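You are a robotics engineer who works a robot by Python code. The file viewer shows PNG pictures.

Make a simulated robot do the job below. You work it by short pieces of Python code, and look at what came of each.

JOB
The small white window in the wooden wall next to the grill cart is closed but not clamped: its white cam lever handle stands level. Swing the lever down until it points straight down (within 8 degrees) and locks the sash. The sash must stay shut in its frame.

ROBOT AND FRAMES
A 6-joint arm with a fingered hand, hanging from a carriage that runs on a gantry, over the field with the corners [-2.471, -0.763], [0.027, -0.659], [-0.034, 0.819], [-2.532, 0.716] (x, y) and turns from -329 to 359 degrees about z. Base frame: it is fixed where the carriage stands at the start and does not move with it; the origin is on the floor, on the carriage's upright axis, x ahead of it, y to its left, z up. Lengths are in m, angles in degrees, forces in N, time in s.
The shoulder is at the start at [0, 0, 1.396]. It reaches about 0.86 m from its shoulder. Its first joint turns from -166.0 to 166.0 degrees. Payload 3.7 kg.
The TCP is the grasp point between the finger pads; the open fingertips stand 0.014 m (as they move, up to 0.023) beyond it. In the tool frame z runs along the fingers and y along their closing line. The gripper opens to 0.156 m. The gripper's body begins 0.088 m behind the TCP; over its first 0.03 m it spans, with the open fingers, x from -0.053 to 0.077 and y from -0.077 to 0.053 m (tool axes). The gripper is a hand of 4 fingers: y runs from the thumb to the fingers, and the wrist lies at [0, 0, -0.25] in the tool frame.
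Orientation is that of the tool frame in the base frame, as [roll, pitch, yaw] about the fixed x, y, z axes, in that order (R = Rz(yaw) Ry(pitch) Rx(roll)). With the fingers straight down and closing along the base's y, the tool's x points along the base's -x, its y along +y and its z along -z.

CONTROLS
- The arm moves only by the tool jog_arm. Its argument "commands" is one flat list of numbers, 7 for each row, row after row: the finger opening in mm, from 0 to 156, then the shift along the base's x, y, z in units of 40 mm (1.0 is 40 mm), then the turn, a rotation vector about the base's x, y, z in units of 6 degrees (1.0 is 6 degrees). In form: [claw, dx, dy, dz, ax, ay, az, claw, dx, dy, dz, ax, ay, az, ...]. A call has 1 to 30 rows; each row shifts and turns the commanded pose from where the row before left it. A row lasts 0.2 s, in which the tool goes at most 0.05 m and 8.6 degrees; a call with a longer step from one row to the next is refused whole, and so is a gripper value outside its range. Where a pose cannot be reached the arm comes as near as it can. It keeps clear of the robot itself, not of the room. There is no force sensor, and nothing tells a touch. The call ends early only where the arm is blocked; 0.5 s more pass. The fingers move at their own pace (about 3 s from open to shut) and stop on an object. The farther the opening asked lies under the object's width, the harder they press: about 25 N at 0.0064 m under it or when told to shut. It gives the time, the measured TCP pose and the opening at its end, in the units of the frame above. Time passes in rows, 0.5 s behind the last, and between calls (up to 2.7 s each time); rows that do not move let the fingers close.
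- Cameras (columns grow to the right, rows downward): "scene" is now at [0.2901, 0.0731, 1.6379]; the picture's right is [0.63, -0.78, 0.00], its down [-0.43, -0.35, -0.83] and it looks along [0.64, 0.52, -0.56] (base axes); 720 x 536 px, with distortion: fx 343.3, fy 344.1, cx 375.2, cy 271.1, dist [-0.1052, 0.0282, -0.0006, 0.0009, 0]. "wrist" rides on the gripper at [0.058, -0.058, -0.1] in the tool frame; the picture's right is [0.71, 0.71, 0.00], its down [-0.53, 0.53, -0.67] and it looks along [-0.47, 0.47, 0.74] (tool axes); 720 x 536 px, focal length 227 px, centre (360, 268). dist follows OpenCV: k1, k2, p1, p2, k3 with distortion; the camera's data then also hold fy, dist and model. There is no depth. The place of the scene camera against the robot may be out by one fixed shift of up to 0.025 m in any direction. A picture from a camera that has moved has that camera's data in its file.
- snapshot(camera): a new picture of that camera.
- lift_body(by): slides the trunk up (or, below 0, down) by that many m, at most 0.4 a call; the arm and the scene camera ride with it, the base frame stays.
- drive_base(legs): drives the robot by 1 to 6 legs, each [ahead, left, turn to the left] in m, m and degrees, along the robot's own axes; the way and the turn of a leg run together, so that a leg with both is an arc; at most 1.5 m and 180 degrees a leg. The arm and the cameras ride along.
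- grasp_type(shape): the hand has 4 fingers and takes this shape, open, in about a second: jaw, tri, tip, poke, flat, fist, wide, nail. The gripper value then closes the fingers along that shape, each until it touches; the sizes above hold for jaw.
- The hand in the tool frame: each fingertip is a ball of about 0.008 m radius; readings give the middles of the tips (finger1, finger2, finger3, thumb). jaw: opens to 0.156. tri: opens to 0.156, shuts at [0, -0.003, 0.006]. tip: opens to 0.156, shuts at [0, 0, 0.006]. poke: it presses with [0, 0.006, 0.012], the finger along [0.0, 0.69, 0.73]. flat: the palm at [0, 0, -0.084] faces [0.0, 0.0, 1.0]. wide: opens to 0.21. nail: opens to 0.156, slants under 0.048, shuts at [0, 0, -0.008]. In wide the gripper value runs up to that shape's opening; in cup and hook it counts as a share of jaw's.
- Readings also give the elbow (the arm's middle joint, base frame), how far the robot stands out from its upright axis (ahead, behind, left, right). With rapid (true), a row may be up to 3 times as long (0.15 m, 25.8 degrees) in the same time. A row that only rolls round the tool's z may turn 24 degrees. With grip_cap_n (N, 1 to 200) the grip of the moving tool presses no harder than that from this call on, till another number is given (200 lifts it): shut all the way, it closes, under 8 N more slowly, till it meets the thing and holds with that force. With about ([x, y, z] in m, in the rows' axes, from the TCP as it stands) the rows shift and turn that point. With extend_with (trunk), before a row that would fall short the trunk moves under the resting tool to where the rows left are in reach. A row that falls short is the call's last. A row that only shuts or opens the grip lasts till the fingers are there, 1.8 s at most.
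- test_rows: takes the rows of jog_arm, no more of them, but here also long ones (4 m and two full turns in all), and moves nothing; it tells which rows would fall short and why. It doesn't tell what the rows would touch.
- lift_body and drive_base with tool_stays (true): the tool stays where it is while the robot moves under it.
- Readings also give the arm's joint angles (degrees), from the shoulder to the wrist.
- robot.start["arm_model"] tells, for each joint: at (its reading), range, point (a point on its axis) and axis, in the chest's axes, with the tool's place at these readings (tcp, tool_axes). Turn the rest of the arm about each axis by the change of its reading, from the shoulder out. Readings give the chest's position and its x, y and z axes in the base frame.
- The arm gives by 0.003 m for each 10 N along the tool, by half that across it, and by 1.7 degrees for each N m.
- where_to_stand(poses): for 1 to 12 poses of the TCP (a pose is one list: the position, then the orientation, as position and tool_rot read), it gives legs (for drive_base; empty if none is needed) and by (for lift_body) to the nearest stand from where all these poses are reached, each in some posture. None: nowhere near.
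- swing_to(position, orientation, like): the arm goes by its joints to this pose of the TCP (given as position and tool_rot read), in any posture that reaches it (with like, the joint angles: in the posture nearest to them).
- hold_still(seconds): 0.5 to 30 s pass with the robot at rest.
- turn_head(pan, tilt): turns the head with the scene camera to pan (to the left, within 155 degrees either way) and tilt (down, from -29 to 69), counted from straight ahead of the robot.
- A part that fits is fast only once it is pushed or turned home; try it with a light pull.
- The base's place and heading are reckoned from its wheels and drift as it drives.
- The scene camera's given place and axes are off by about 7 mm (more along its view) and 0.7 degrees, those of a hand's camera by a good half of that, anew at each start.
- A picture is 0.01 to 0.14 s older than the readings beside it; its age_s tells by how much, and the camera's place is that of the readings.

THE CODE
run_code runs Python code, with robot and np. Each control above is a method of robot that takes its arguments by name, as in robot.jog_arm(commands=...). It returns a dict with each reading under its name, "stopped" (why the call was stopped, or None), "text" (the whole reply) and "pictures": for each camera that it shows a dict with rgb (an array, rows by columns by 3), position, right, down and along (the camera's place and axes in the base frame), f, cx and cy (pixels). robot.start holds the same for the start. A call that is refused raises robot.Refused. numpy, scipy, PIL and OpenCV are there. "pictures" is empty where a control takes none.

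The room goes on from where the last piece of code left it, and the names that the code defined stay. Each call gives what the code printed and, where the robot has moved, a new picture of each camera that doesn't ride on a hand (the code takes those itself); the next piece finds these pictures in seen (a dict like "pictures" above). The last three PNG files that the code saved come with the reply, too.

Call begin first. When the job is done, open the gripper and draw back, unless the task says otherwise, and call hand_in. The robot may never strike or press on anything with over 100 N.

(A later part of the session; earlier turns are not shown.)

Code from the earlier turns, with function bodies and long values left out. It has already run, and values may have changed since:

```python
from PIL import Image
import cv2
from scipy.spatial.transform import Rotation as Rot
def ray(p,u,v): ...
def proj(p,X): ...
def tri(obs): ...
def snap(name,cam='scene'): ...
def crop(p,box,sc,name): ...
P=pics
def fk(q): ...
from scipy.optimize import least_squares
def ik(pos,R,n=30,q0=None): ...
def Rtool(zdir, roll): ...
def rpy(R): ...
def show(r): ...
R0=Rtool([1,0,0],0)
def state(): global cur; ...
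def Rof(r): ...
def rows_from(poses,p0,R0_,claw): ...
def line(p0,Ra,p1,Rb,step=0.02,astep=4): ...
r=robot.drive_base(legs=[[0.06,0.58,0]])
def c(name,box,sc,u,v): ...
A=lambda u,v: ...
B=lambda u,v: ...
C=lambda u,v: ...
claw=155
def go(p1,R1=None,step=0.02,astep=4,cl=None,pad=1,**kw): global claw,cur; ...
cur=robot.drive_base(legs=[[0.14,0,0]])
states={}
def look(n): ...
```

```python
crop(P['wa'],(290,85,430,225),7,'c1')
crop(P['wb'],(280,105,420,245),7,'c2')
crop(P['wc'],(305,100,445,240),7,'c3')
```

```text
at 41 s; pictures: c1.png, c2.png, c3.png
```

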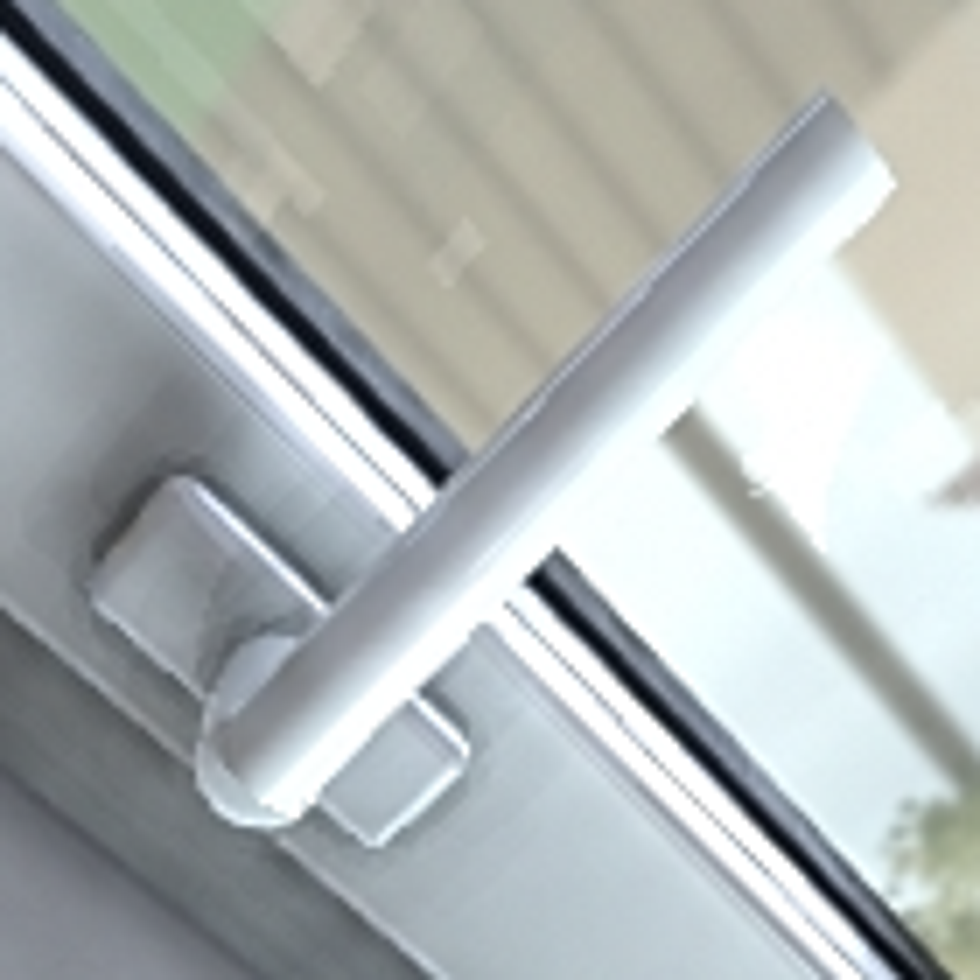

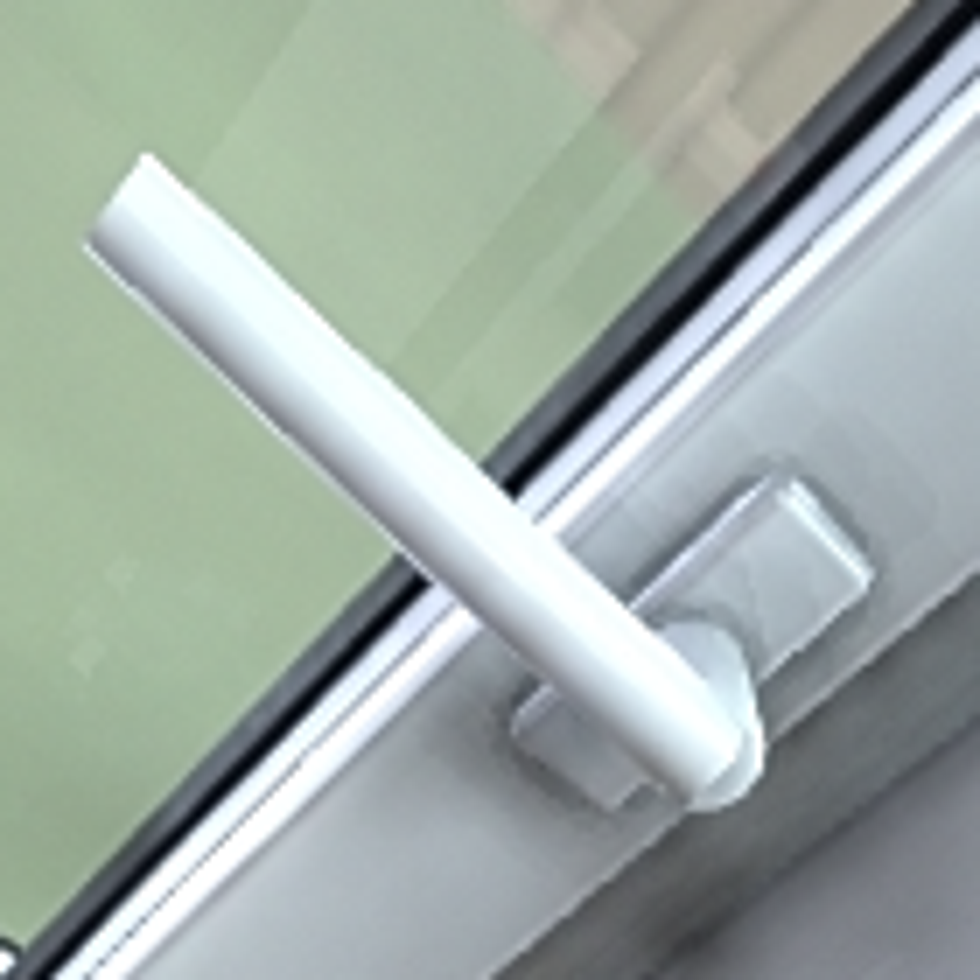

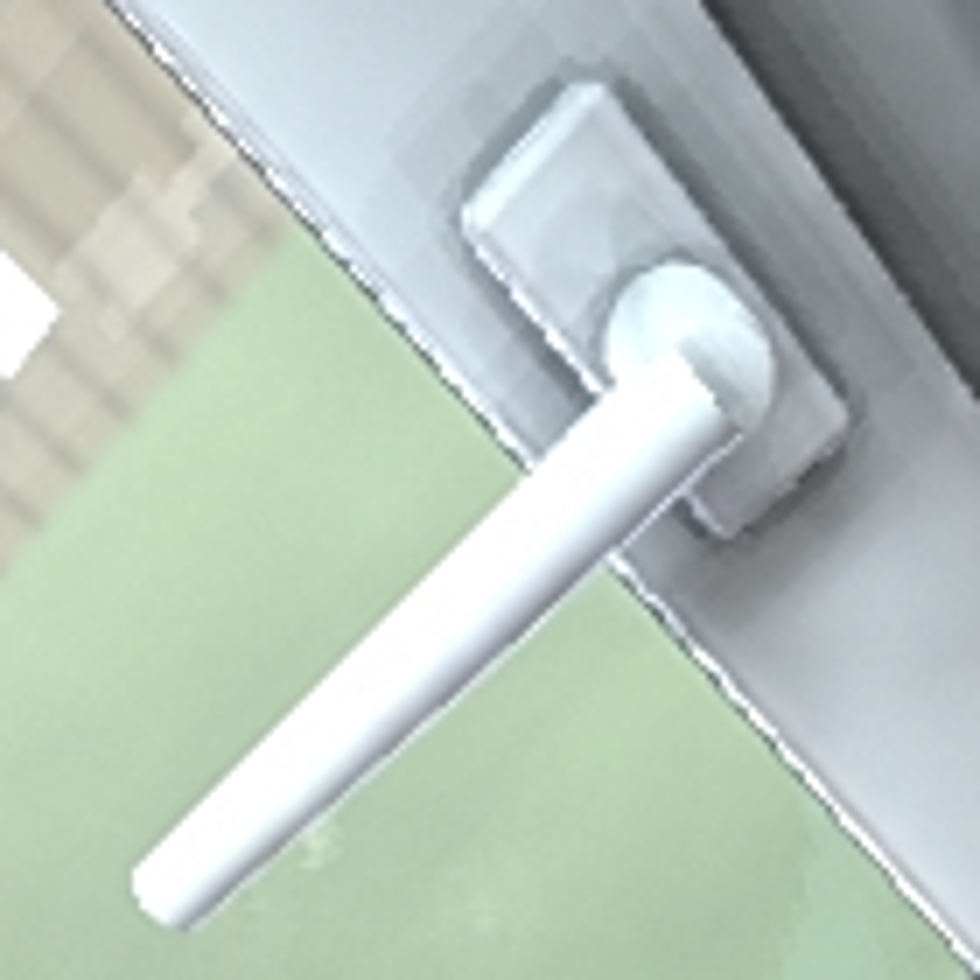

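```python
A=lambda u,v:c('wa',(290,85),7,u,v);B=lambda u,v:c('wb',(280,105),7,u,v);C=lambda u,v:c('wc',(305,100),7,u,v)
obs={'tip':[A(860,138),B(115,198),C(163,897)],
'hub':[A(258,768),B(708,752),C(708,385)],
'TL':[A(466,754),B(783,490),C(470,224)],
'TR':[A(375,845),B(866,582),C(600,95)],
'BL':[A(183,484),B(515,735),C(728,536)],
'BR':[A(92,595),B(612,808),C(846,420)],
'glassTR':[(P['wa'],438,245),(P['w2'],435,246)],
'glassBR':[(P['wb'],279,245),(P['wc'],445,241)],
}
for k,o in obs.items(): print(k,tri(o))
def corr(p,e):
    Rc=np.c_[p['right'],p['down'],p['along']]
    R2=Rc@Rot.from_rotvec(e[3:6]).as_matrix()
    q=dict(p);q['position']=np.array(p['position'])+Rc@e[:3];q['right'],q['down'],q['along']=R2.T;return q
keys=['tip','hub','TL','TR','BL','BR']
def res(x):
    e=x[:6];out=list(e[:3]/0.003)+list(e[3:]/np.radians(0.35))
    for i,k in enumerate(keys):
        for p,u,v in obs[k]: out+=list((proj(corr(p,e),x[6+3*i:9+3*i])[0]-[u,v])/0.7)
    return out
x0=np.r_[np.zeros(6),np.concatenate([tri(obs[k])[0] for k in keys])]
f=least_squares(res,x0);ew=f.x[:6];print(ew,f.cost)
for i,k in enumerate(keys):print(k,f.x[6+3*i:9+3*i])
```

```text
tip (array([0.591 , 0.5975, 1.4066]), [array([-3.5,  0.9]), array([-1.7,  0.6]), array([-2.8, -0.7])])
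hub (array([0.5938, 0.4856, 1.4063]), [array([-2.5,  1. ]), array([-2.,  1.]), array([-4., -2.])])
TL (array([0.6259, 0.4987, 1.4367]), [array([-2.6,  1.3]), array([-2.3,  0.1]), array([-3.4, -1.5])])
TR (array([0.6255, 0.4759, 1.4363]), [array([-2.4,  0.7]), array([-1.9,  1.1]), array([-4.5, -2. ])])
BL (array([0.6247, 0.4992, 1.3752]), [array([-3. ,  1.2]), array([-1.5,  0.3]), array([-3.2, -1.1])])
BR (array([0.6271, 0.4751, 1.3757]), [array([-2.2,  1.3]), array([-1.8,  0.5]), array([-2.8, -1.6])])
glassTR (array([0.8309, 0.484 , 1.7442]), [array([0.2, 0.6]), array([-0.2, -0.5])])
glassBR (array([0.6762, 0.5244, 1.2205]), [array([ 0.2, -0.4]), array([0.3, 0.4])])
[-0.0024 -0.002  -0.0014 -0.0008 -0.003  -0.0018] 7.7743986179518085
tip [0.5974 0.6001 1.4056]
hub [0.6005 0.4853 1.4048]
TL [0.6337 0.4987 1.4362]
TR [0.6334 0.4752 1.4356]
BL [0.6322 0.4993 1.373 ]
BR [0.6347 0.4746 1.3734]
at 41 s; pictures: none, as the robot has not moved
```

```python
go([0.48,0.62,1.49],Rtool([1,0,0],180));look('d')
go([0.48,0.53,1.33],Rtool([1,0,0],180));look('e')
go([0.48,0.60,1.44],Rtool([1,0,0],90),astep=7);look('f')
for n in 'def':
    pts=proj(corr(P['w'+n],ew),f.x[6:].reshape(-1,3));print(n,pts.round(1).tolist())
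    Image.fromarray(P['w'+n]['rgb']).save('w'+n+'.png')
```

```text
{'stopped': None, 'time_s': 42.2, 'position': [0.4788, 0.6203, 1.4899], 'tool_rot': [-90.1, -0.3, -90.2], 'width': 0.1557, 'joint angles': [-46.7, 52.6, 0.0, 95.9, 63.8, -35.7, 130.0], 'elbow': [0.0799, 0.5603, 1.317], 'robot x, y, heading': [-0.1208, 0.3508, -0.3], 'chest position': [-0.1193, 0.3488, 1.495]}
{'stopped': None, 'time_s': 44.6, 'position': [0.4815, 0.5303, 1.3285], 'tool_rot': [-90.1, 0.1, -89.7], 'width': 0.1557, 'joint angles': [-34.3, 25.1, 0.0, 103.1, 40.7, -31.0, 156.3], 'elbow': [0.0254, 0.4492, 1.2017], 'robot x, y, heading': [-0.1209, 0.3508, -0.3], 'chest position': [-0.1194, 0.3487, 1.4951]}
{'stopped': None, 'time_s': 47.7, 'position': [0.4792, 0.6014, 1.4396], 'tool_rot': [117.4, -89.9, 62.7], 'width': 0.1557, 'joint angles': [-44.4, 44.1, 0.0, 99.5, 58.6, -35.3, 46.5], 'elbow': [0.067, 0.5324, 1.2742], 'robot x, y, heading': [-0.1208, 0.3508, -0.3], 'chest position': [-0.1193, 0.3488, 1.4951]}
d [[431.5, 225.3], [545.0, 142.3], [497.1, 118.1], [523.8, 96.5], [522.1, 168.7], [546.0, 149.9]]
e [[250.3, 179.0], [329.8, 62.4], [292.1, 40.7], [310.7, 9.1], [350.6, 110.7], [370.0, 85.4]]
f [[341.1, 208.4], [407.3, 265.8], [416.7, 230.9], [426.6, 241.7], [380.1, 257.7], [391.2, 265.6]]
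at 48 s; pictures: scene, wd.png, we.png, wf.png
```

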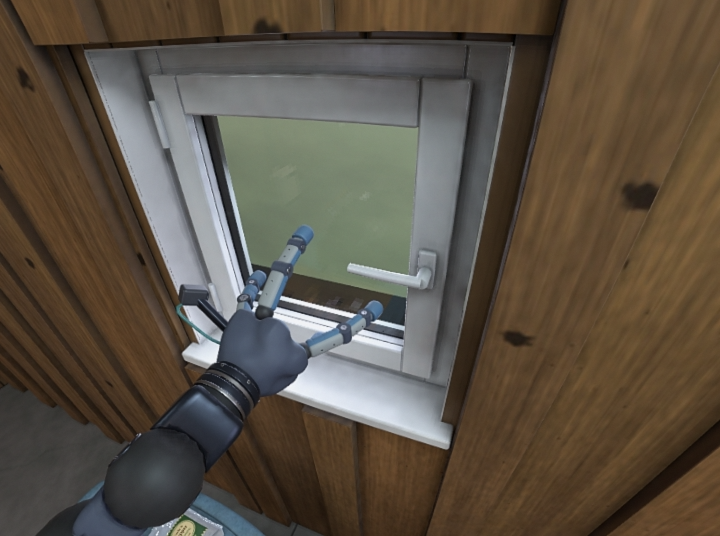

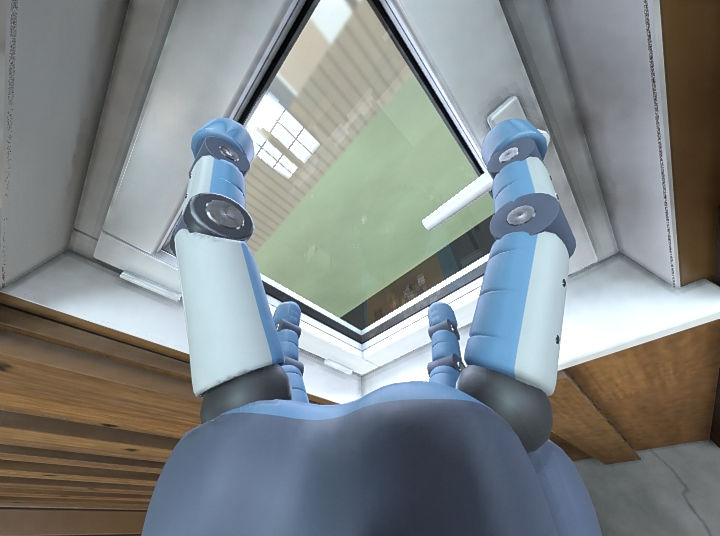

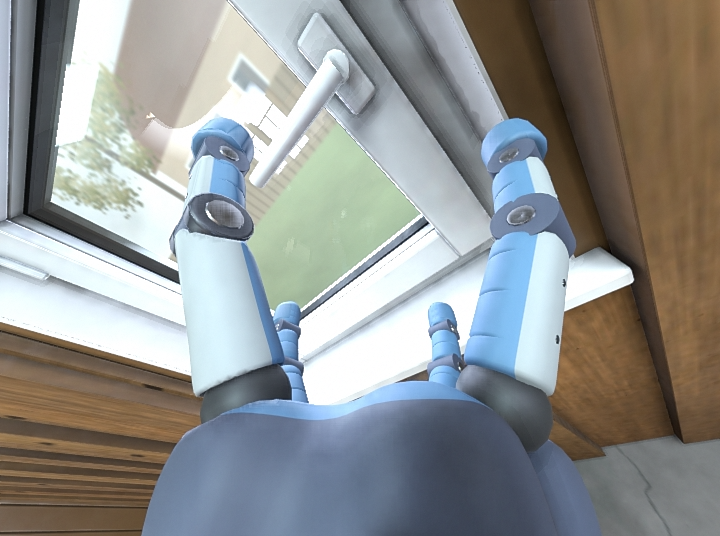

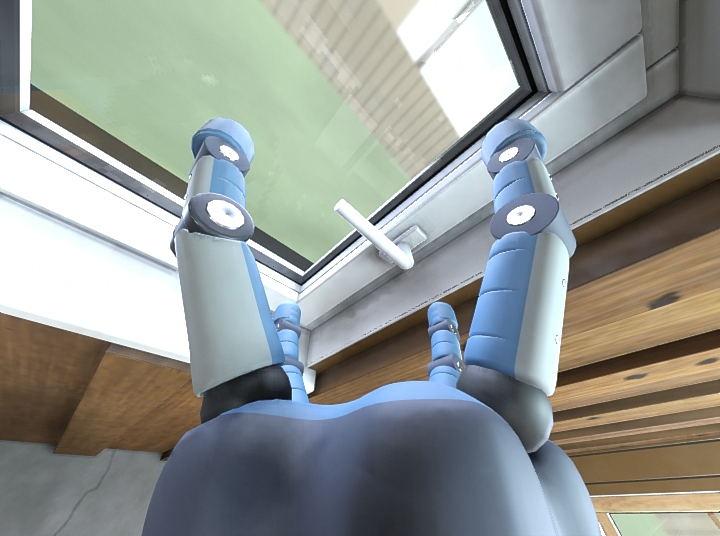

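```python
crop(P['wd'],(410,85,560,240),6,'c1')
crop(P['we'],(240,0,400,200),5,'c2')
crop(P['wf'],(320,180,440,285),8,'c3')
```

```text
at 48 s; pictures: c1.png, c2.png, c3.png
```

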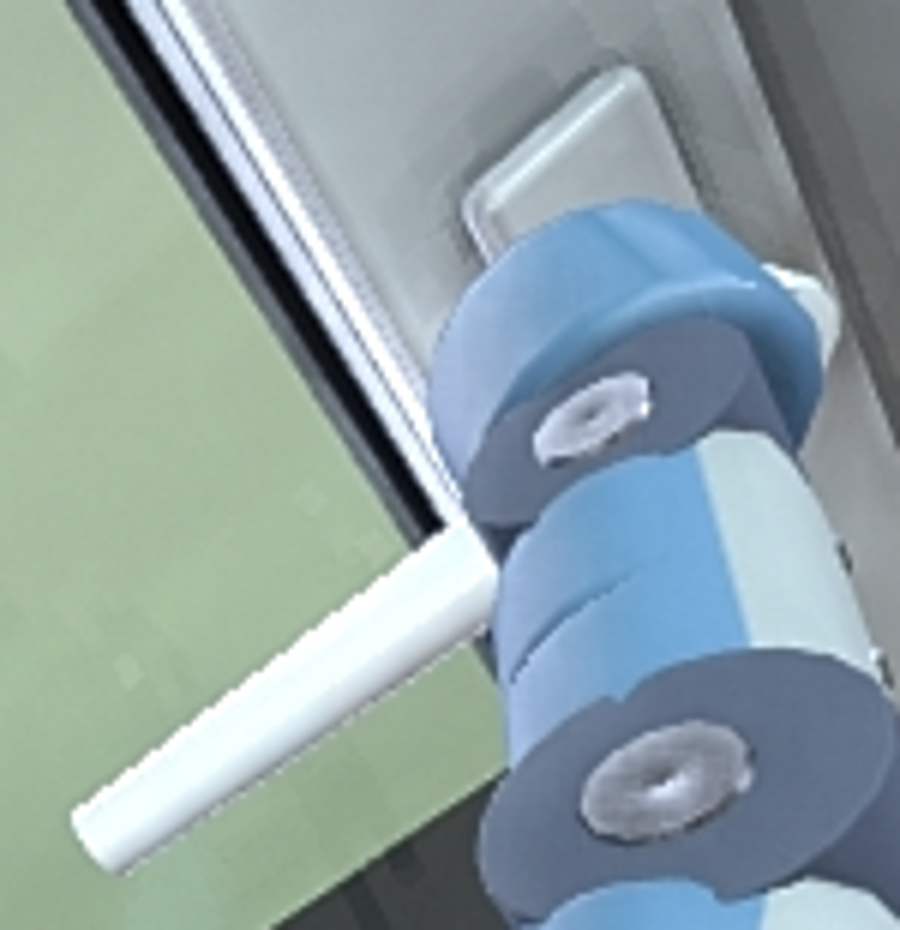

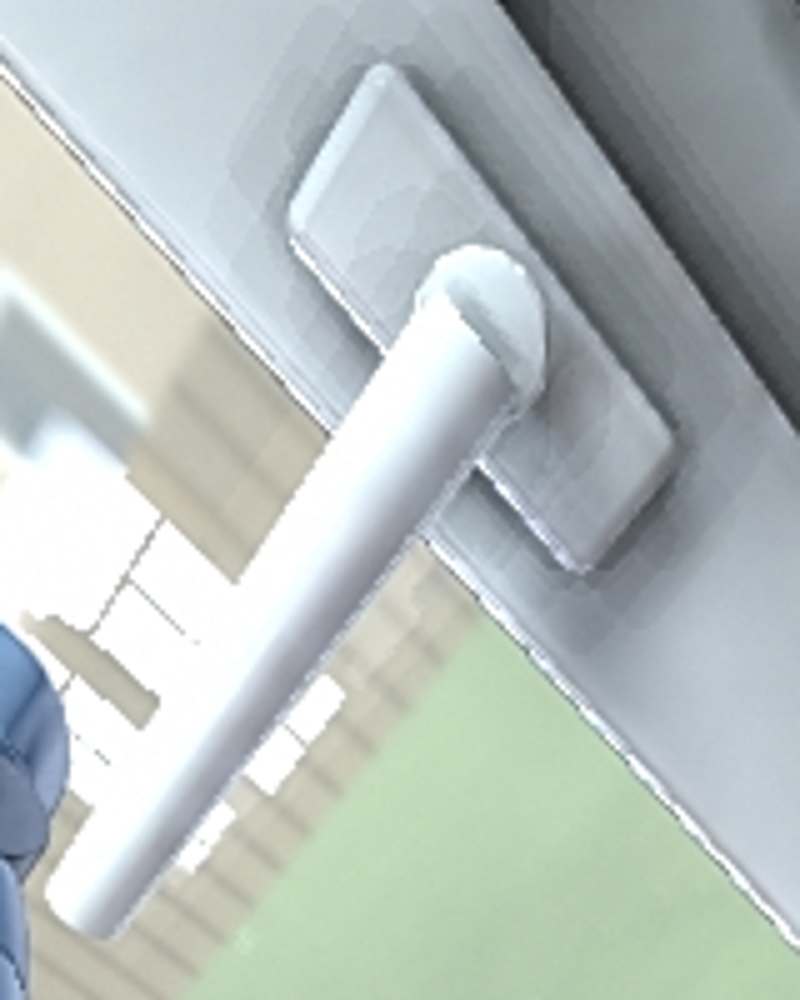

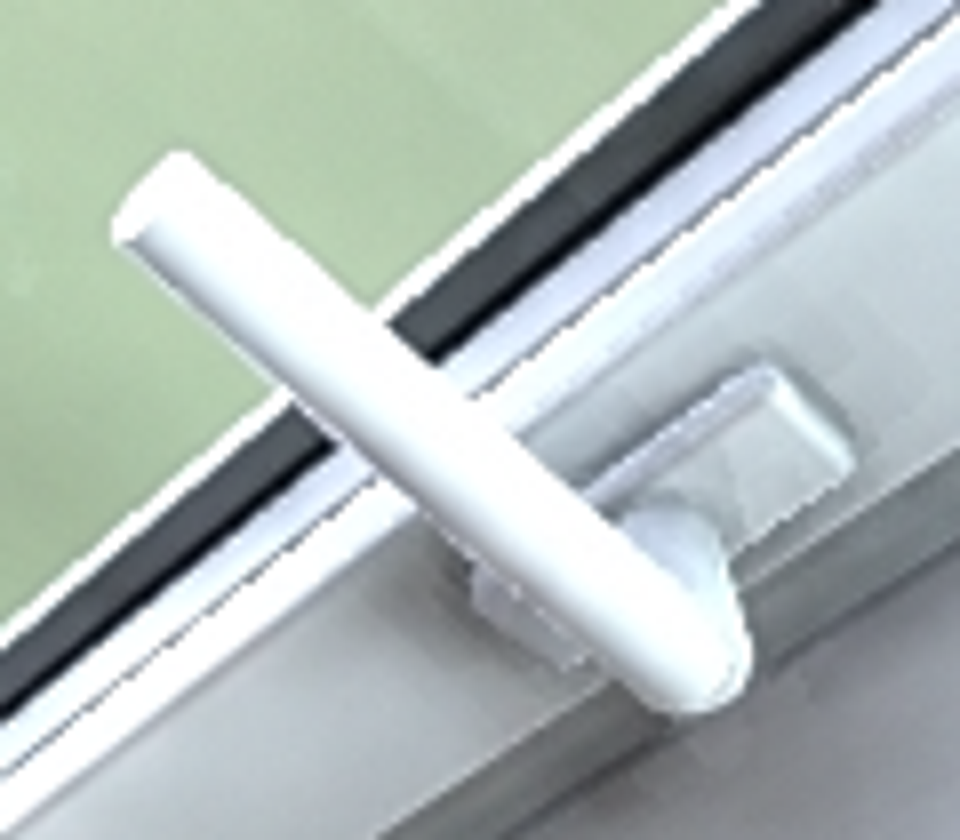

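```python
D=lambda u,v:c('wd',(410,85),6,u,v);E=lambda u,v:c('we',(240,0),5,u,v);F=lambda u,v:c('wf',(320,180),8,u,v)
obs['tip']+=[D(97,843),E(82,910),F(150,197)]
obs['hub']+=[E(480,345),F(695,662)]
obs['TL']+=[D(478,210),E(298,230),F(768,385)]
obs['TR']+=[D(632,80),E(388,78),F(850,468)]
obs['BL']+=[E(580,568),F(484,604)]
obs['BR']+=[E(674,450),F(567,668)]
obs['sillNear']=[(P['wc'],627,304),(P['we'],634,279)]
views=['wa','wb','wc','wd','we','wf']
def vid(p): return [i for i,n in enumerate(views) if P[n] is p][0]
def res(x):
    e=x[:6];out=list(e[:3]/0.004)+list(e[3:]/np.radians(0.4))
    ev=x[6+18:].reshape(-1,6);out+=list((ev[:,:3]/0.0005).ravel())+list((ev[:,3:]/np.radians(0.1)).ravel())
    for i,k in enumerate(keys):
        for p,u,v in obs[k]: out+=list((proj(corr(p,e+ev[vid(p)]),x[6+3*i:9+3*i])[0]-[u,v])/0.6)
    return out
f=least_squares(res,np.r_[x0,np.zeros(36)]);ew=f.x[:6];print(ew,f.cost)
cov=np.linalg.inv(f.jac.T@f.jac);sd=np.sqrt(np.diag(cov))
X={}
for i,k in enumerate(keys):X[k]=f.x[6+3*i:9+3*i];print(k,X[k],sd[6+3*i:9+3*i])
def triw(o): return tri([(corr(P[n],ew),u,v) for n,u,v in o])
print('glassBR',triw([('wb',279,245),('wc',445,241),('we',424,215),('wf',304,272)]))
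print('glassBL',triw([('wc',318,327),('wd',362,330)]))
print('sillnear',triw([('wc',627,304),('we',634,279)]))
print('knot',triw([('wb',455,307),('wc',640,8)]))
```

```text
[-0.003  -0.0049 -0.0043  0.0018 -0.0007 -0.0039] 13.29938168798283
tip [0.6113 0.6042 1.4044] [0.0042 0.0005 0.0005]
hub [0.6146 0.483  1.4042] [0.0043 0.0006 0.0005]
TL [0.6503 0.4967 1.4371] [0.0043 0.0005 0.0005]
TR [0.6502 0.472  1.4369] [0.0043 0.0006 0.0006]
BL [0.6487 0.4969 1.3706] [0.0044 0.0006 0.0006]
BR [0.6509 0.4713 1.371 ] [0.0045 0.0007 0.0007]
glassBR (array([0.7183, 0.5254, 1.1926]), [array([ 0.4, -2.5]), array([ 2.4, -0. ]), array([-1.8, -0.8]), array([-1.3,  1.9])])
glassBL (array([0.7068, 0.9093, 1.1974]), [array([-0. , -0.1]), array([-0. ,  0.1])])
sillnear (array([0.5608, 0.3808, 1.0593]), [array([0.7, 0.1]), array([-0.9, -0.1])])
knot (array([0.5389, 0.3526, 1.4033]), [array([-1.9,  2.4]), array([-4.7, -5.9])])
at 48 s; pictures: none, as the robot has not moved
```

```python
nrm=np.array([np.cos(np.radians(2.2)),np.sin(np.radians(2.2)),0]);lft=np.array([-nrm[1],nrm[0],0]);up=np.array([0,0,1.])
go([0.50,0.575,1.46],Rtool(nrm,135),astep=7)
go(cur['position'],None,cl=0,pad=12);print(cur['fingertips'])
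look('g')
crop(P['sg'],(230,220,450,420),5,'c1')
Image.fromarray(P['wg']['rgb']).save('wg.png')
```

```text
{'stopped': None, 'time_s': 49.5, 'position': [0.5024, 0.5751, 1.461], 'tool_rot': [-90.3, -44.6, -87.9], 'width': 0.1557, 'joint angles': [-38.4, 45.8, 0.0, 101.1, 53.5, -42.5, 93.1], 'elbow': [0.0873, 0.5146, 1.2812], 'robot x, y, heading': [-0.1208, 0.3508, -0.3], 'chest position': [-0.1194, 0.3488, 1.495]}
{'stopped': None, 'time_s': 57.1, 'position': [0.5024, 0.5752, 1.461], 'tool_rot': [-90.1, -44.8, -87.9], 'width': 0.0, 'joint angles': [-38.5, 45.7, 0.0, 101.1, 53.5, -42.4, 93.0], 'elbow': [0.0873, 0.5146, 1.2812], 'robot x, y, heading': [-0.1208, 0.3508, -0.3], 'chest position': [-0.1193, 0.3488, 1.4951]}
[[0.0065, -0.0003, 0.0074], [0.0003, 0.0074, 0.0072], [-0.0063, -0.0001, 0.0071], [-0.0001, -0.0063, 0.0059]]
at 57 s; pictures: scene, sg.png, c1.png, wg.png
```

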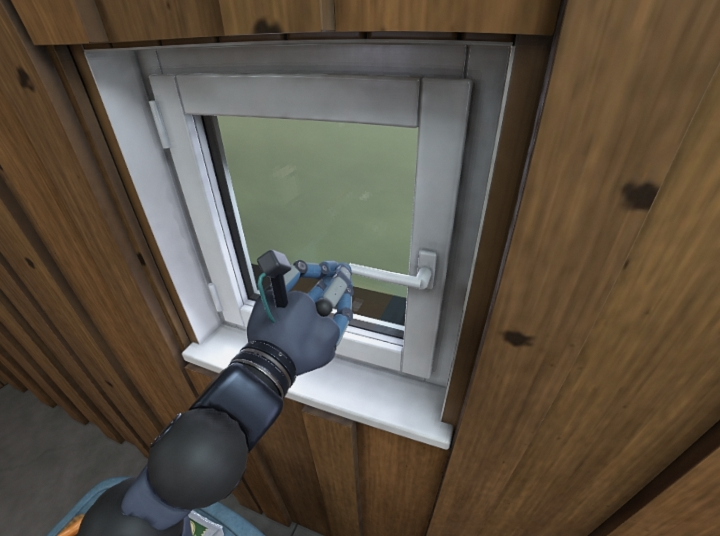

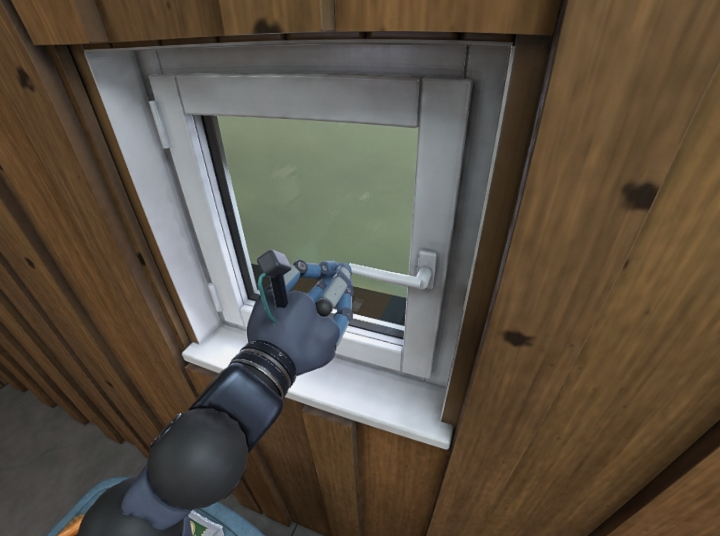

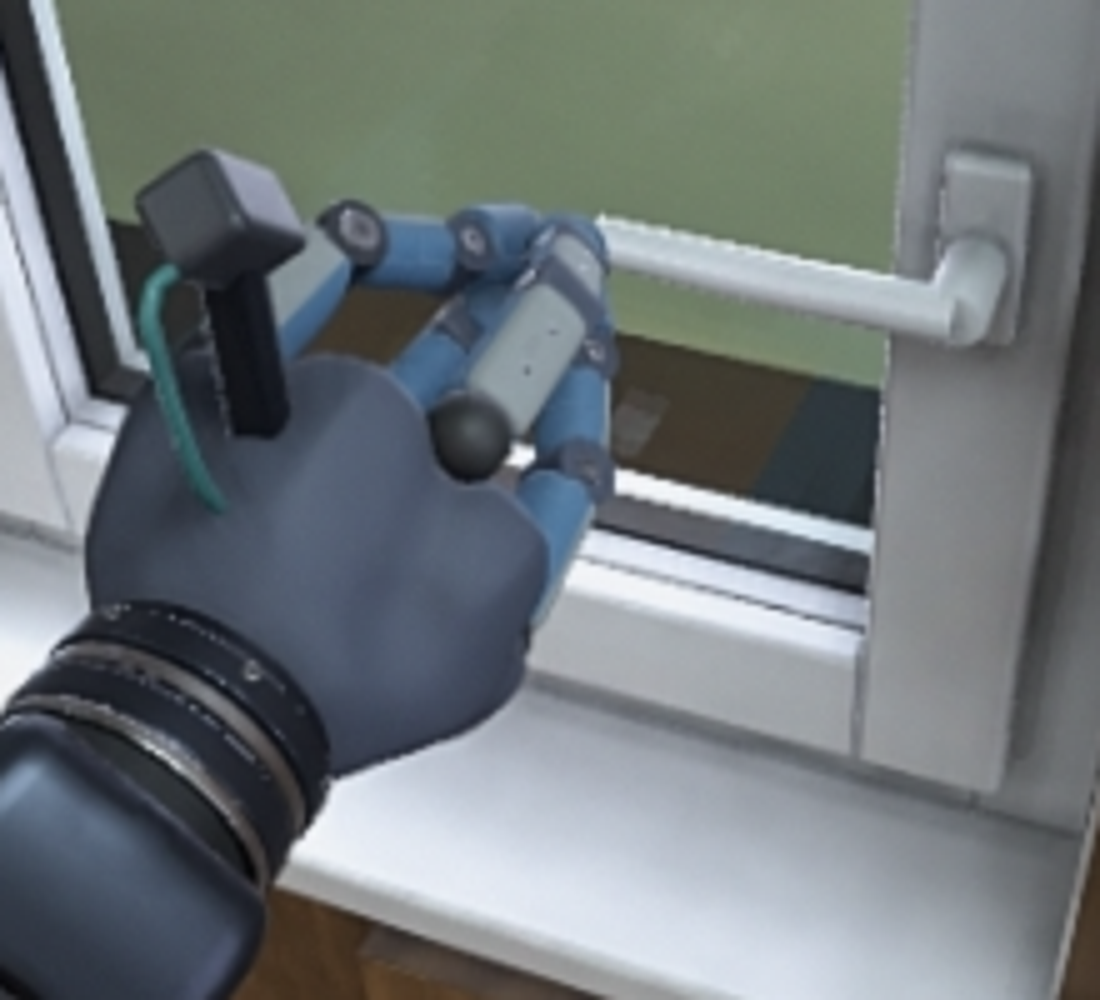

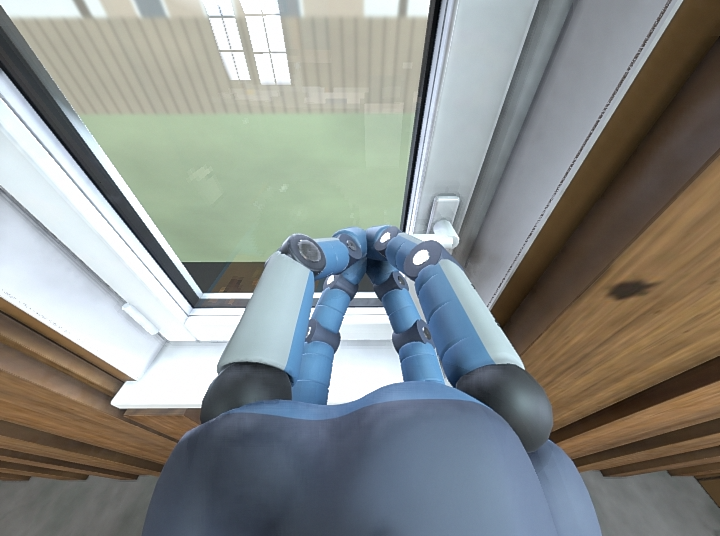

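```python
def tips(st): return np.array(st['position'])+np.array(st['fingertips'])@Rof(st).T
from PIL import ImageDraw
tiles=[]
for n in 'acdef':
    st=states[n];pp=proj(P['s'+n],tips(st));print(n,pp.round(1).tolist())
    row=[]
    for u,v in pp:
        u0,v0=int(round(u))-20,int(round(v))-20
        im=Image.fromarray(P['s'+n]['rgb']).crop((u0,v0,u0+40,v0+40)).resize((240,240),Image.BICUBIC)
        d=ImageDraw.Draw(im);cx,cy=(u-u0+.5)*6,(v-v0+.5)*6;d.ellipse((cx-3,cy-3,cx+3,cy+3),fill='red')
        row.append(np.array(im))
    tiles.append(np.hstack(row))
Image.fromarray(np.vstack(tiles)).save('c1.png')
print(proj(P['sg'],[X[k] for k in keys]))
```

```text
a [[298.6, 318.1], [354.2, 281.2], [421.6, 354.9], [357.8, 378.4]]
c [[422.7, 353.5], [359.5, 376.8], [299.9, 316.9], [355.7, 279.9]]
d [[356.9, 281.6], [304.2, 316.7], [243.5, 253.6], [286.8, 203.9]]
e [[419.7, 386.3], [364.6, 402.4], [313.1, 351.9], [363.1, 326.5]]
f [[306.2, 245.3], [372.5, 316.8], [319.4, 344.6], [261.2, 285.4]]
[[351.9001 271.3746]
 [422.1586 286.7854]
 [421.4642 256.2058]
 [436.3169 259.4844]
 [418.1206 289.2142]
 [432.8809 291.7245]]
at 57 s; pictures: c1.png
```

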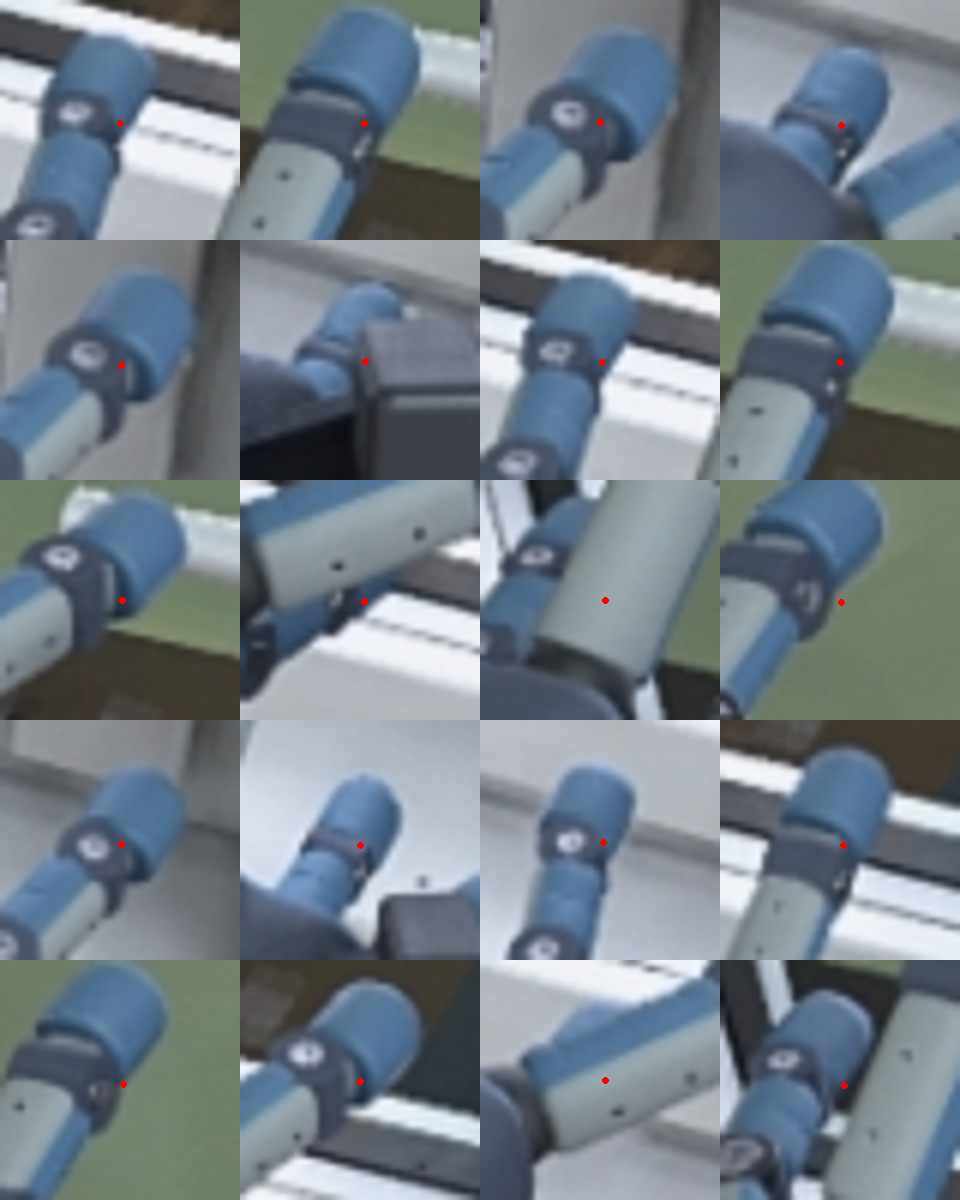

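```python
off={'a':{0:(0,-8.7),1:(1.3,-12),2:(5.7,-8.2),3:(1.5,-7.3)},'c':{0:(4.8,-8.8),2:(-.8,-8.8),3:(1,-12.2)},'d':{0:(3.3,-10.3),3:(-1,-14.5)},
'e':{0:(4,-6.3),1:(1.2,-5.8),2:(-.5,-7),3:(.8,-9.2)},'f':{0:(-.8,-12.2),1:(2.8,-9.8),3:(-1.5,-9.7)}}
so=[]
for n,dd in off.items():
    T=tips(states[n]);pp=proj(P['s'+n],T)
    for i,o in dd.items(): so.append((P['s'+n],T[i],pp[i]+o))
sl={'tip':(349,267),'hub':(420.5,281.9),'TR':(435.1,253.9),'TL':(418.9,252.5),'BR':(432.5,287.9)}
def res2(x):
    e=x[:6];out=list(e[:3]/0.02)+list(e[3:]/np.radians(0.7))
    for p,T,uv in so: out+=list((proj(corr(p,e),T)[0]-uv)/1.0)
    for k,uv in sl.items(): out+=list((proj(corr(P['sg'],e),X[k]+[x[6],0,0])[0]-uv)/1.0)
    return out
g=least_squares(res2,np.zeros(7));es=g.x[:6];print(g.x,g.cost,np.sqrt(np.diag(np.linalg.inv(g.jac.T@g.jac))));print(np.round(g.fun[-10:],1))
```

```text
[-0.0074  0.0107  0.0137 -0.007   0.0116  0.0056 -0.015 ] 13.196850311131929 [0.002  0.0023 0.0016 0.0053 0.0044 0.003  0.0017]
[-1.   0.4  1.1  1.1  1.2  0.5  1.8 -1.4  0.1  0.3]
at 57 s; pictures: none, as the robot has not moved
```

```python
hub=np.array([0.606,0.483,1.4042])
def arc(th,d=0.033,r=0.092,dep=0.012):
    t=np.radians(th);u=np.cos(t)*lft-np.sin(t)*up;w=np.sin(t)*lft+np.cos(t)*up
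    return hub+dep*nrm+r*u+d*w,Rtool(nrm,135-th)
poses=[arc(0,0.055)]+[arc(t) for t in range(0,101,10)]
print(robot.test_rows(commands=rows_from(poses,cur['position'],Rof(cur),0))['text'])
ch=np.array(cur['chest position'])
for p_,R_ in poses[::2]: print(p_,np.round(ik(p_-ch,R_,q0=cur['joint angles'])))
go(*arc(0,0.055,dep=-0.04),step=0.012)
go(*arc(0,0.055),step=0.006)
look('h')
crop(P['sh'],(270,190,470,370),5,'c1')
Image.fromarray(P['wh']['rgb']).save('wh.png')
```

```text
every row is in reach
fingertips at the last pose, as now bent (base frame): [[0.622, 0.504, 1.312], [0.623, 0.495, 1.314], [0.623, 0.494, 1.305], [0.621, 0.504, 1.302]]
[0.6145 0.5754 1.4592] [[-28.  56.   0.  70.  31. -32. 117.]]
[0.6143 0.5797 1.4207] [[-29.  53.   0.  68.  30. -27. 110.]]
[0.6143 0.5796 1.3868] [[-28.  50.   0.  65.  29. -23.  93.]]
[0.6148 0.5678 1.3549] [[-27.  47.   0.  64.  26. -20.  75.]]
[0.6156 0.5459 1.329 ] [[-24.  44.   0.  65.  23. -18.  58.]]
[0.6167 0.5164 1.3122] [[-21.  41.   0.  67.  19. -17.  39.]]
{'stopped': None, 'time_s': 58.8, 'position': [0.5607, 0.5737, 1.4597], 'tool_rot': [-90.1, -44.8, -87.6], 'width': 0.0, 'joint angles': [-32.3, 50.0, 0.0, 86.6, 39.8, -39.2, 107.4], 'elbow': [0.1199, 0.4995, 1.3059], 'robot x, y, heading': [-0.1209, 0.3508, -0.3], 'chest position': [-0.1194, 0.3488, 1.495]}
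{'stopped': None, 'time_s': 60.8, 'position': [0.6144, 0.5756, 1.4596], 'tool_rot': [-89.8, -45.2, -87.8], 'width': 0.0, 'joint angles': [-28.3, 56.4, 0.0, 69.7, 30.9, -31.9, 117.2], 'elbow': [0.1494, 0.489, 1.3384], 'robot x, y, heading': [-0.1208, 0.3508, -0.3], 'chest position': [-0.1193, 0.3488, 1.495]}
at 61 s; pictures: scene, sh.png, c1.png, wh.png
```

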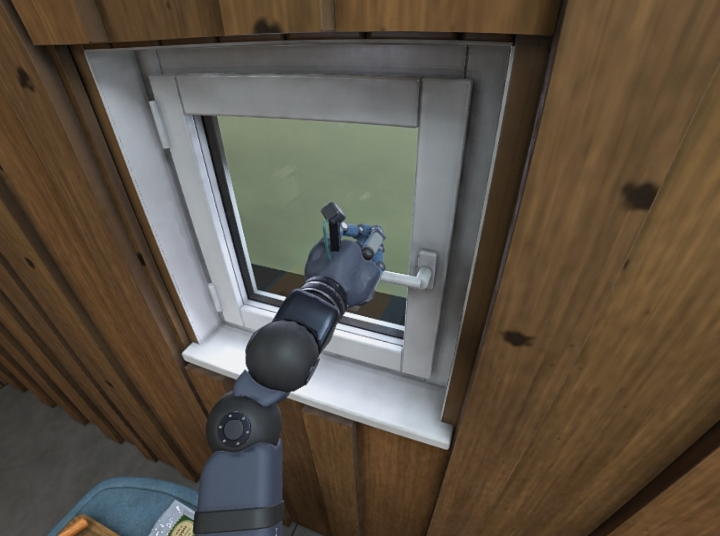

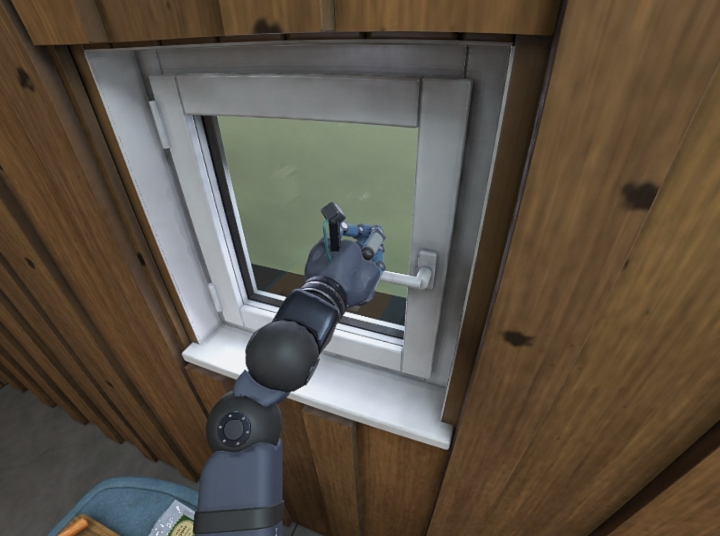

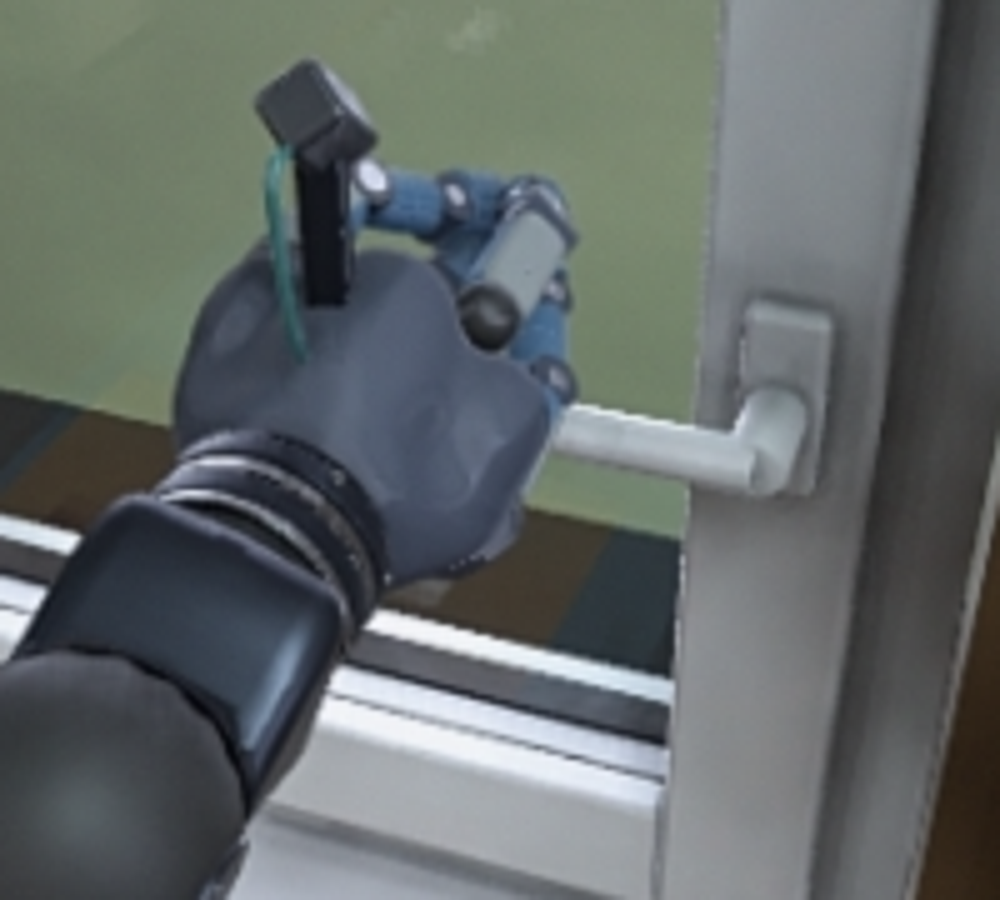

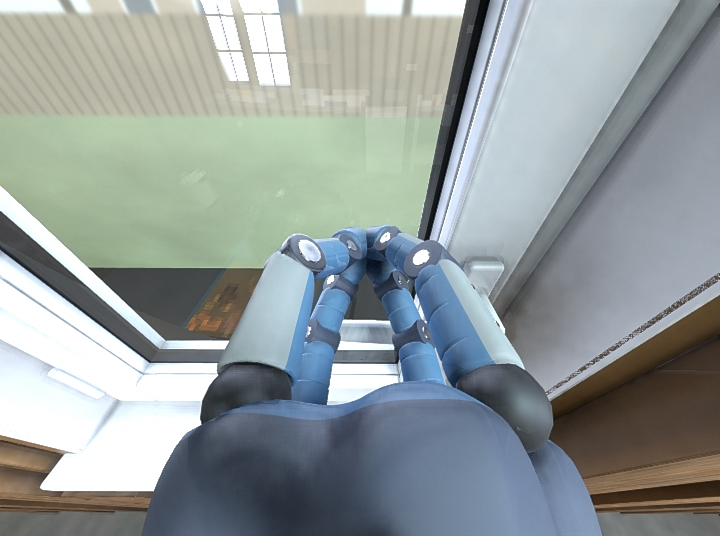

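```python
print(proj(corr(P['wh'],ew),[X['hub'],X['hub']+0.09*lft,X['tip']]))
def follow(poses,pad=1):
    global cur
    poses=list(poses)+[poses[-1]]*pad
    rows=rows_from(poses,cur['position'],Rof(cur),claw)
    assert len(rows)<=210
    cur=robot.jog_arm(commands=rows);show(cur)
    print('target',poses[-1][0],'err',np.array(cur['position'])-poses[-1][0],'tips',cur['fingertips'])
def both(n):
    look(n)
    a=Image.fromarray(P['s'+n]['rgb']).crop((300,200,480,380)).resize((900,900),Image.BICUBIC)
    a.save('c1.png');Image.fromarray(P['w'+n]['rgb']).save('w'+n+'.png')
    import os;os.remove('s'+n+'.png')
follow([arc(0,d) for d in np.linspace(0.052,0.033,7)]+[arc(t) for t in np.arange(1.5,15.1,1.5)])
both('i')
```

```text
[[488.3483 328.3471]
 [366.2139 327.4054]
 [324.0787 325.2773]]
{'stopped': None, 'time_s': 64.5, 'position': [0.614, 0.5807, 1.4206], 'tool_rot': [-89.9, -59.3, -87.9], 'width': 0.0, 'joint angles': [-28.7, 53.2, 0.0, 67.3, 29.8, -26.9, 106.1], 'elbow': [0.1404, 0.4876, 1.3166], 'robot x, y, heading': [-0.1209, 0.3508, -0.3], 'chest position': [-0.1188, 0.3491, 1.4951]}
target [0.6143 0.5808 1.4123] err [-0.0003 -0.0001  0.0083] tips [[0.0068, -0.0014, 0.0072], [0.0003, 0.0074, 0.0072], [-0.006, -0.0003, 0.0066], [-0.0001, -0.0063, 0.0059]]
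at 65 s; pictures: scene, c1.png, wi.png
```

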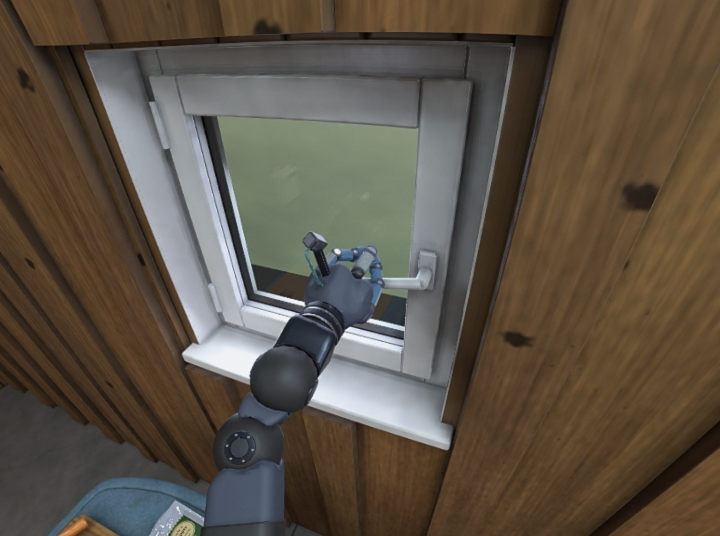

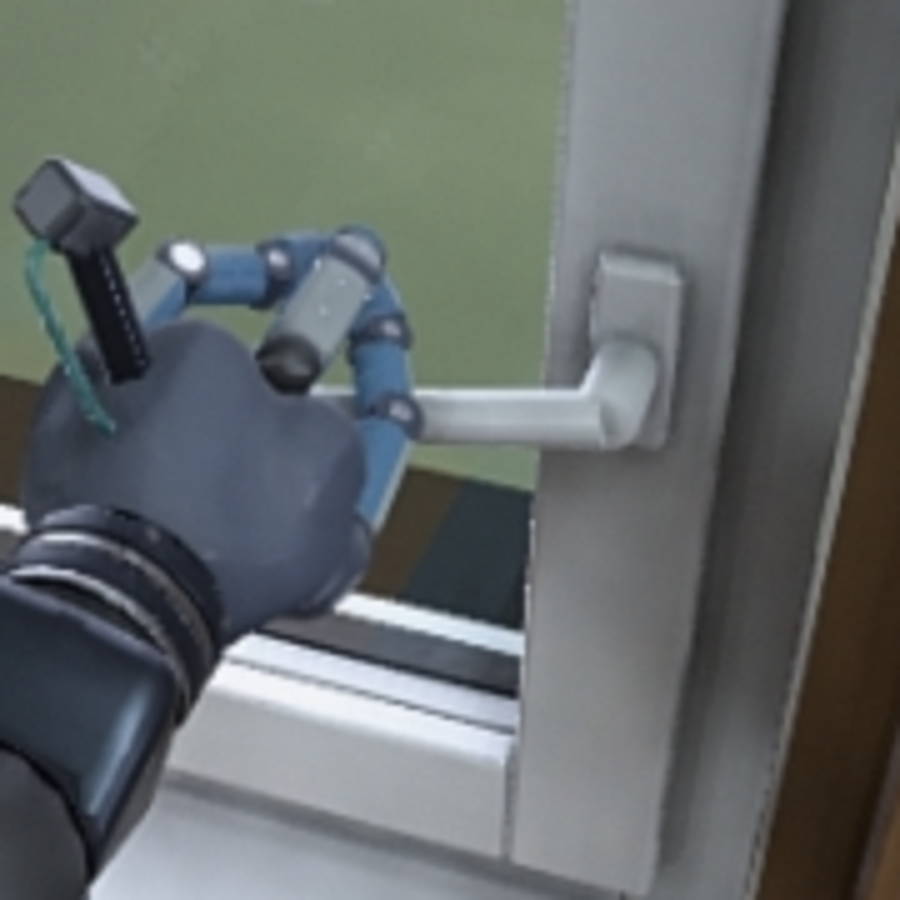

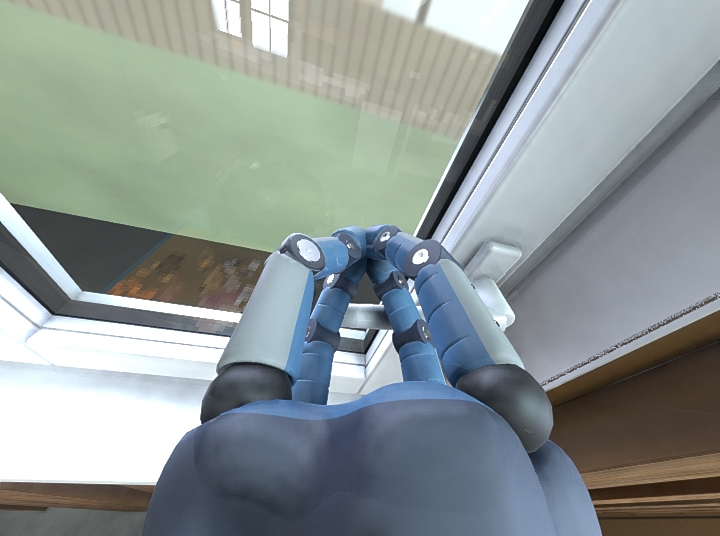

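```python
state();show(cur);print(cur['fingertips'])
pt,Rt=arc(15)
print(np.array(cur['position'])-pt, np.degrees(Rot.from_matrix(Rof(cur)@Rt.T).as_rotvec()))
p_,R_,_=fk(cur['joint angles']);print('fk',p_+np.array(cur['chest position']), ik(pt-np.array(cur['chest position']),Rt,q0=cur['joint angles']))
st=states['h'];print('fk h',fk(st['joint angles'])[0]+np.array(st['chest position'])-st['position'])
snap('sj')
a=[Image.fromarray(P[n]['rgb']).crop((400,60,520,400)).resize((480,1360),Image.BICUBIC) for n in ('sh','sj')]
Image.fromarray(np.hstack(a)).save('c1.png')
def shift(a,b,box):
    A_=cv2.cvtColor(P[a]['rgb'],cv2.COLOR_RGB2GRAY).astype(np.float32)[box[1]:box[3],box[0]:box[2]]
    B_=cv2.cvtColor(P[b]['rgb'],cv2.COLOR_RGB2GRAY).astype(np.float32)[box[1]:box[3],box[0]:box[2]]
    W=np.eye(2,3,dtype=np.float32)
    cc,W=cv2.findTransformECC(A_,B_,W,cv2.MOTION_TRANSLATION,(3,200,1e-6),None,1);return W[:,2],round(cc,3)
for nm,b in {'knot':(615,175,665,215),'sashTR':(440,72,480,110),'glassTR':(400,105,435,140),'frameTR':(495,30,530,60),'plate top':(412,243,445,262)}.items(): print(nm,shift('sh','sj',b))
```

```text
{'stopped': None, 'time_s': 65.0, 'position': [0.614, 0.5807, 1.4204], 'tool_rot': [-89.9, -59.4, -87.8], 'width': 0.0, 'joint angles': [-28.7, 53.2, 0.0, 67.3, 29.9, -27.0, 106.0], 'elbow': [0.1404, 0.4876, 1.3166], 'robot x, y, heading': [-0.1209, 0.3508, -0.3], 'chest position': [-0.1188, 0.3491, 1.4951]}
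[[0.0068, -0.0014, 0.0072], [0.0003, 0.0074, 0.0072], [-0.006, -0.0003, 0.0066], [-0.0001, -0.0063, 0.0059]]
[-0.0003 -0.0001  0.0081] [ 0.6015 -0.0274  0.0863]
fk [0.6147 0.5824 1.4198] [array([-28.6087,  52.4323,   0.    ,  67.238 ,  29.7508, -26.3146, 105.7768])]
fk h [ 0.0001  0.0017 -0.0005]
knot (array([0.2309, 0.6561], dtype=float32), 0.986)
sashTR (array([0.0742, 0.2757], dtype=float32), 0.974)
glassTR (array([0.0751, 0.5686], dtype=float32), 0.99)
frameTR (array([0.1533, 0.6206], dtype=float32), 0.993)
plate top (array([0.0419, 0.564 ], dtype=float32), 0.956)
at 65 s; pictures: scene, sj.png, c1.png
```

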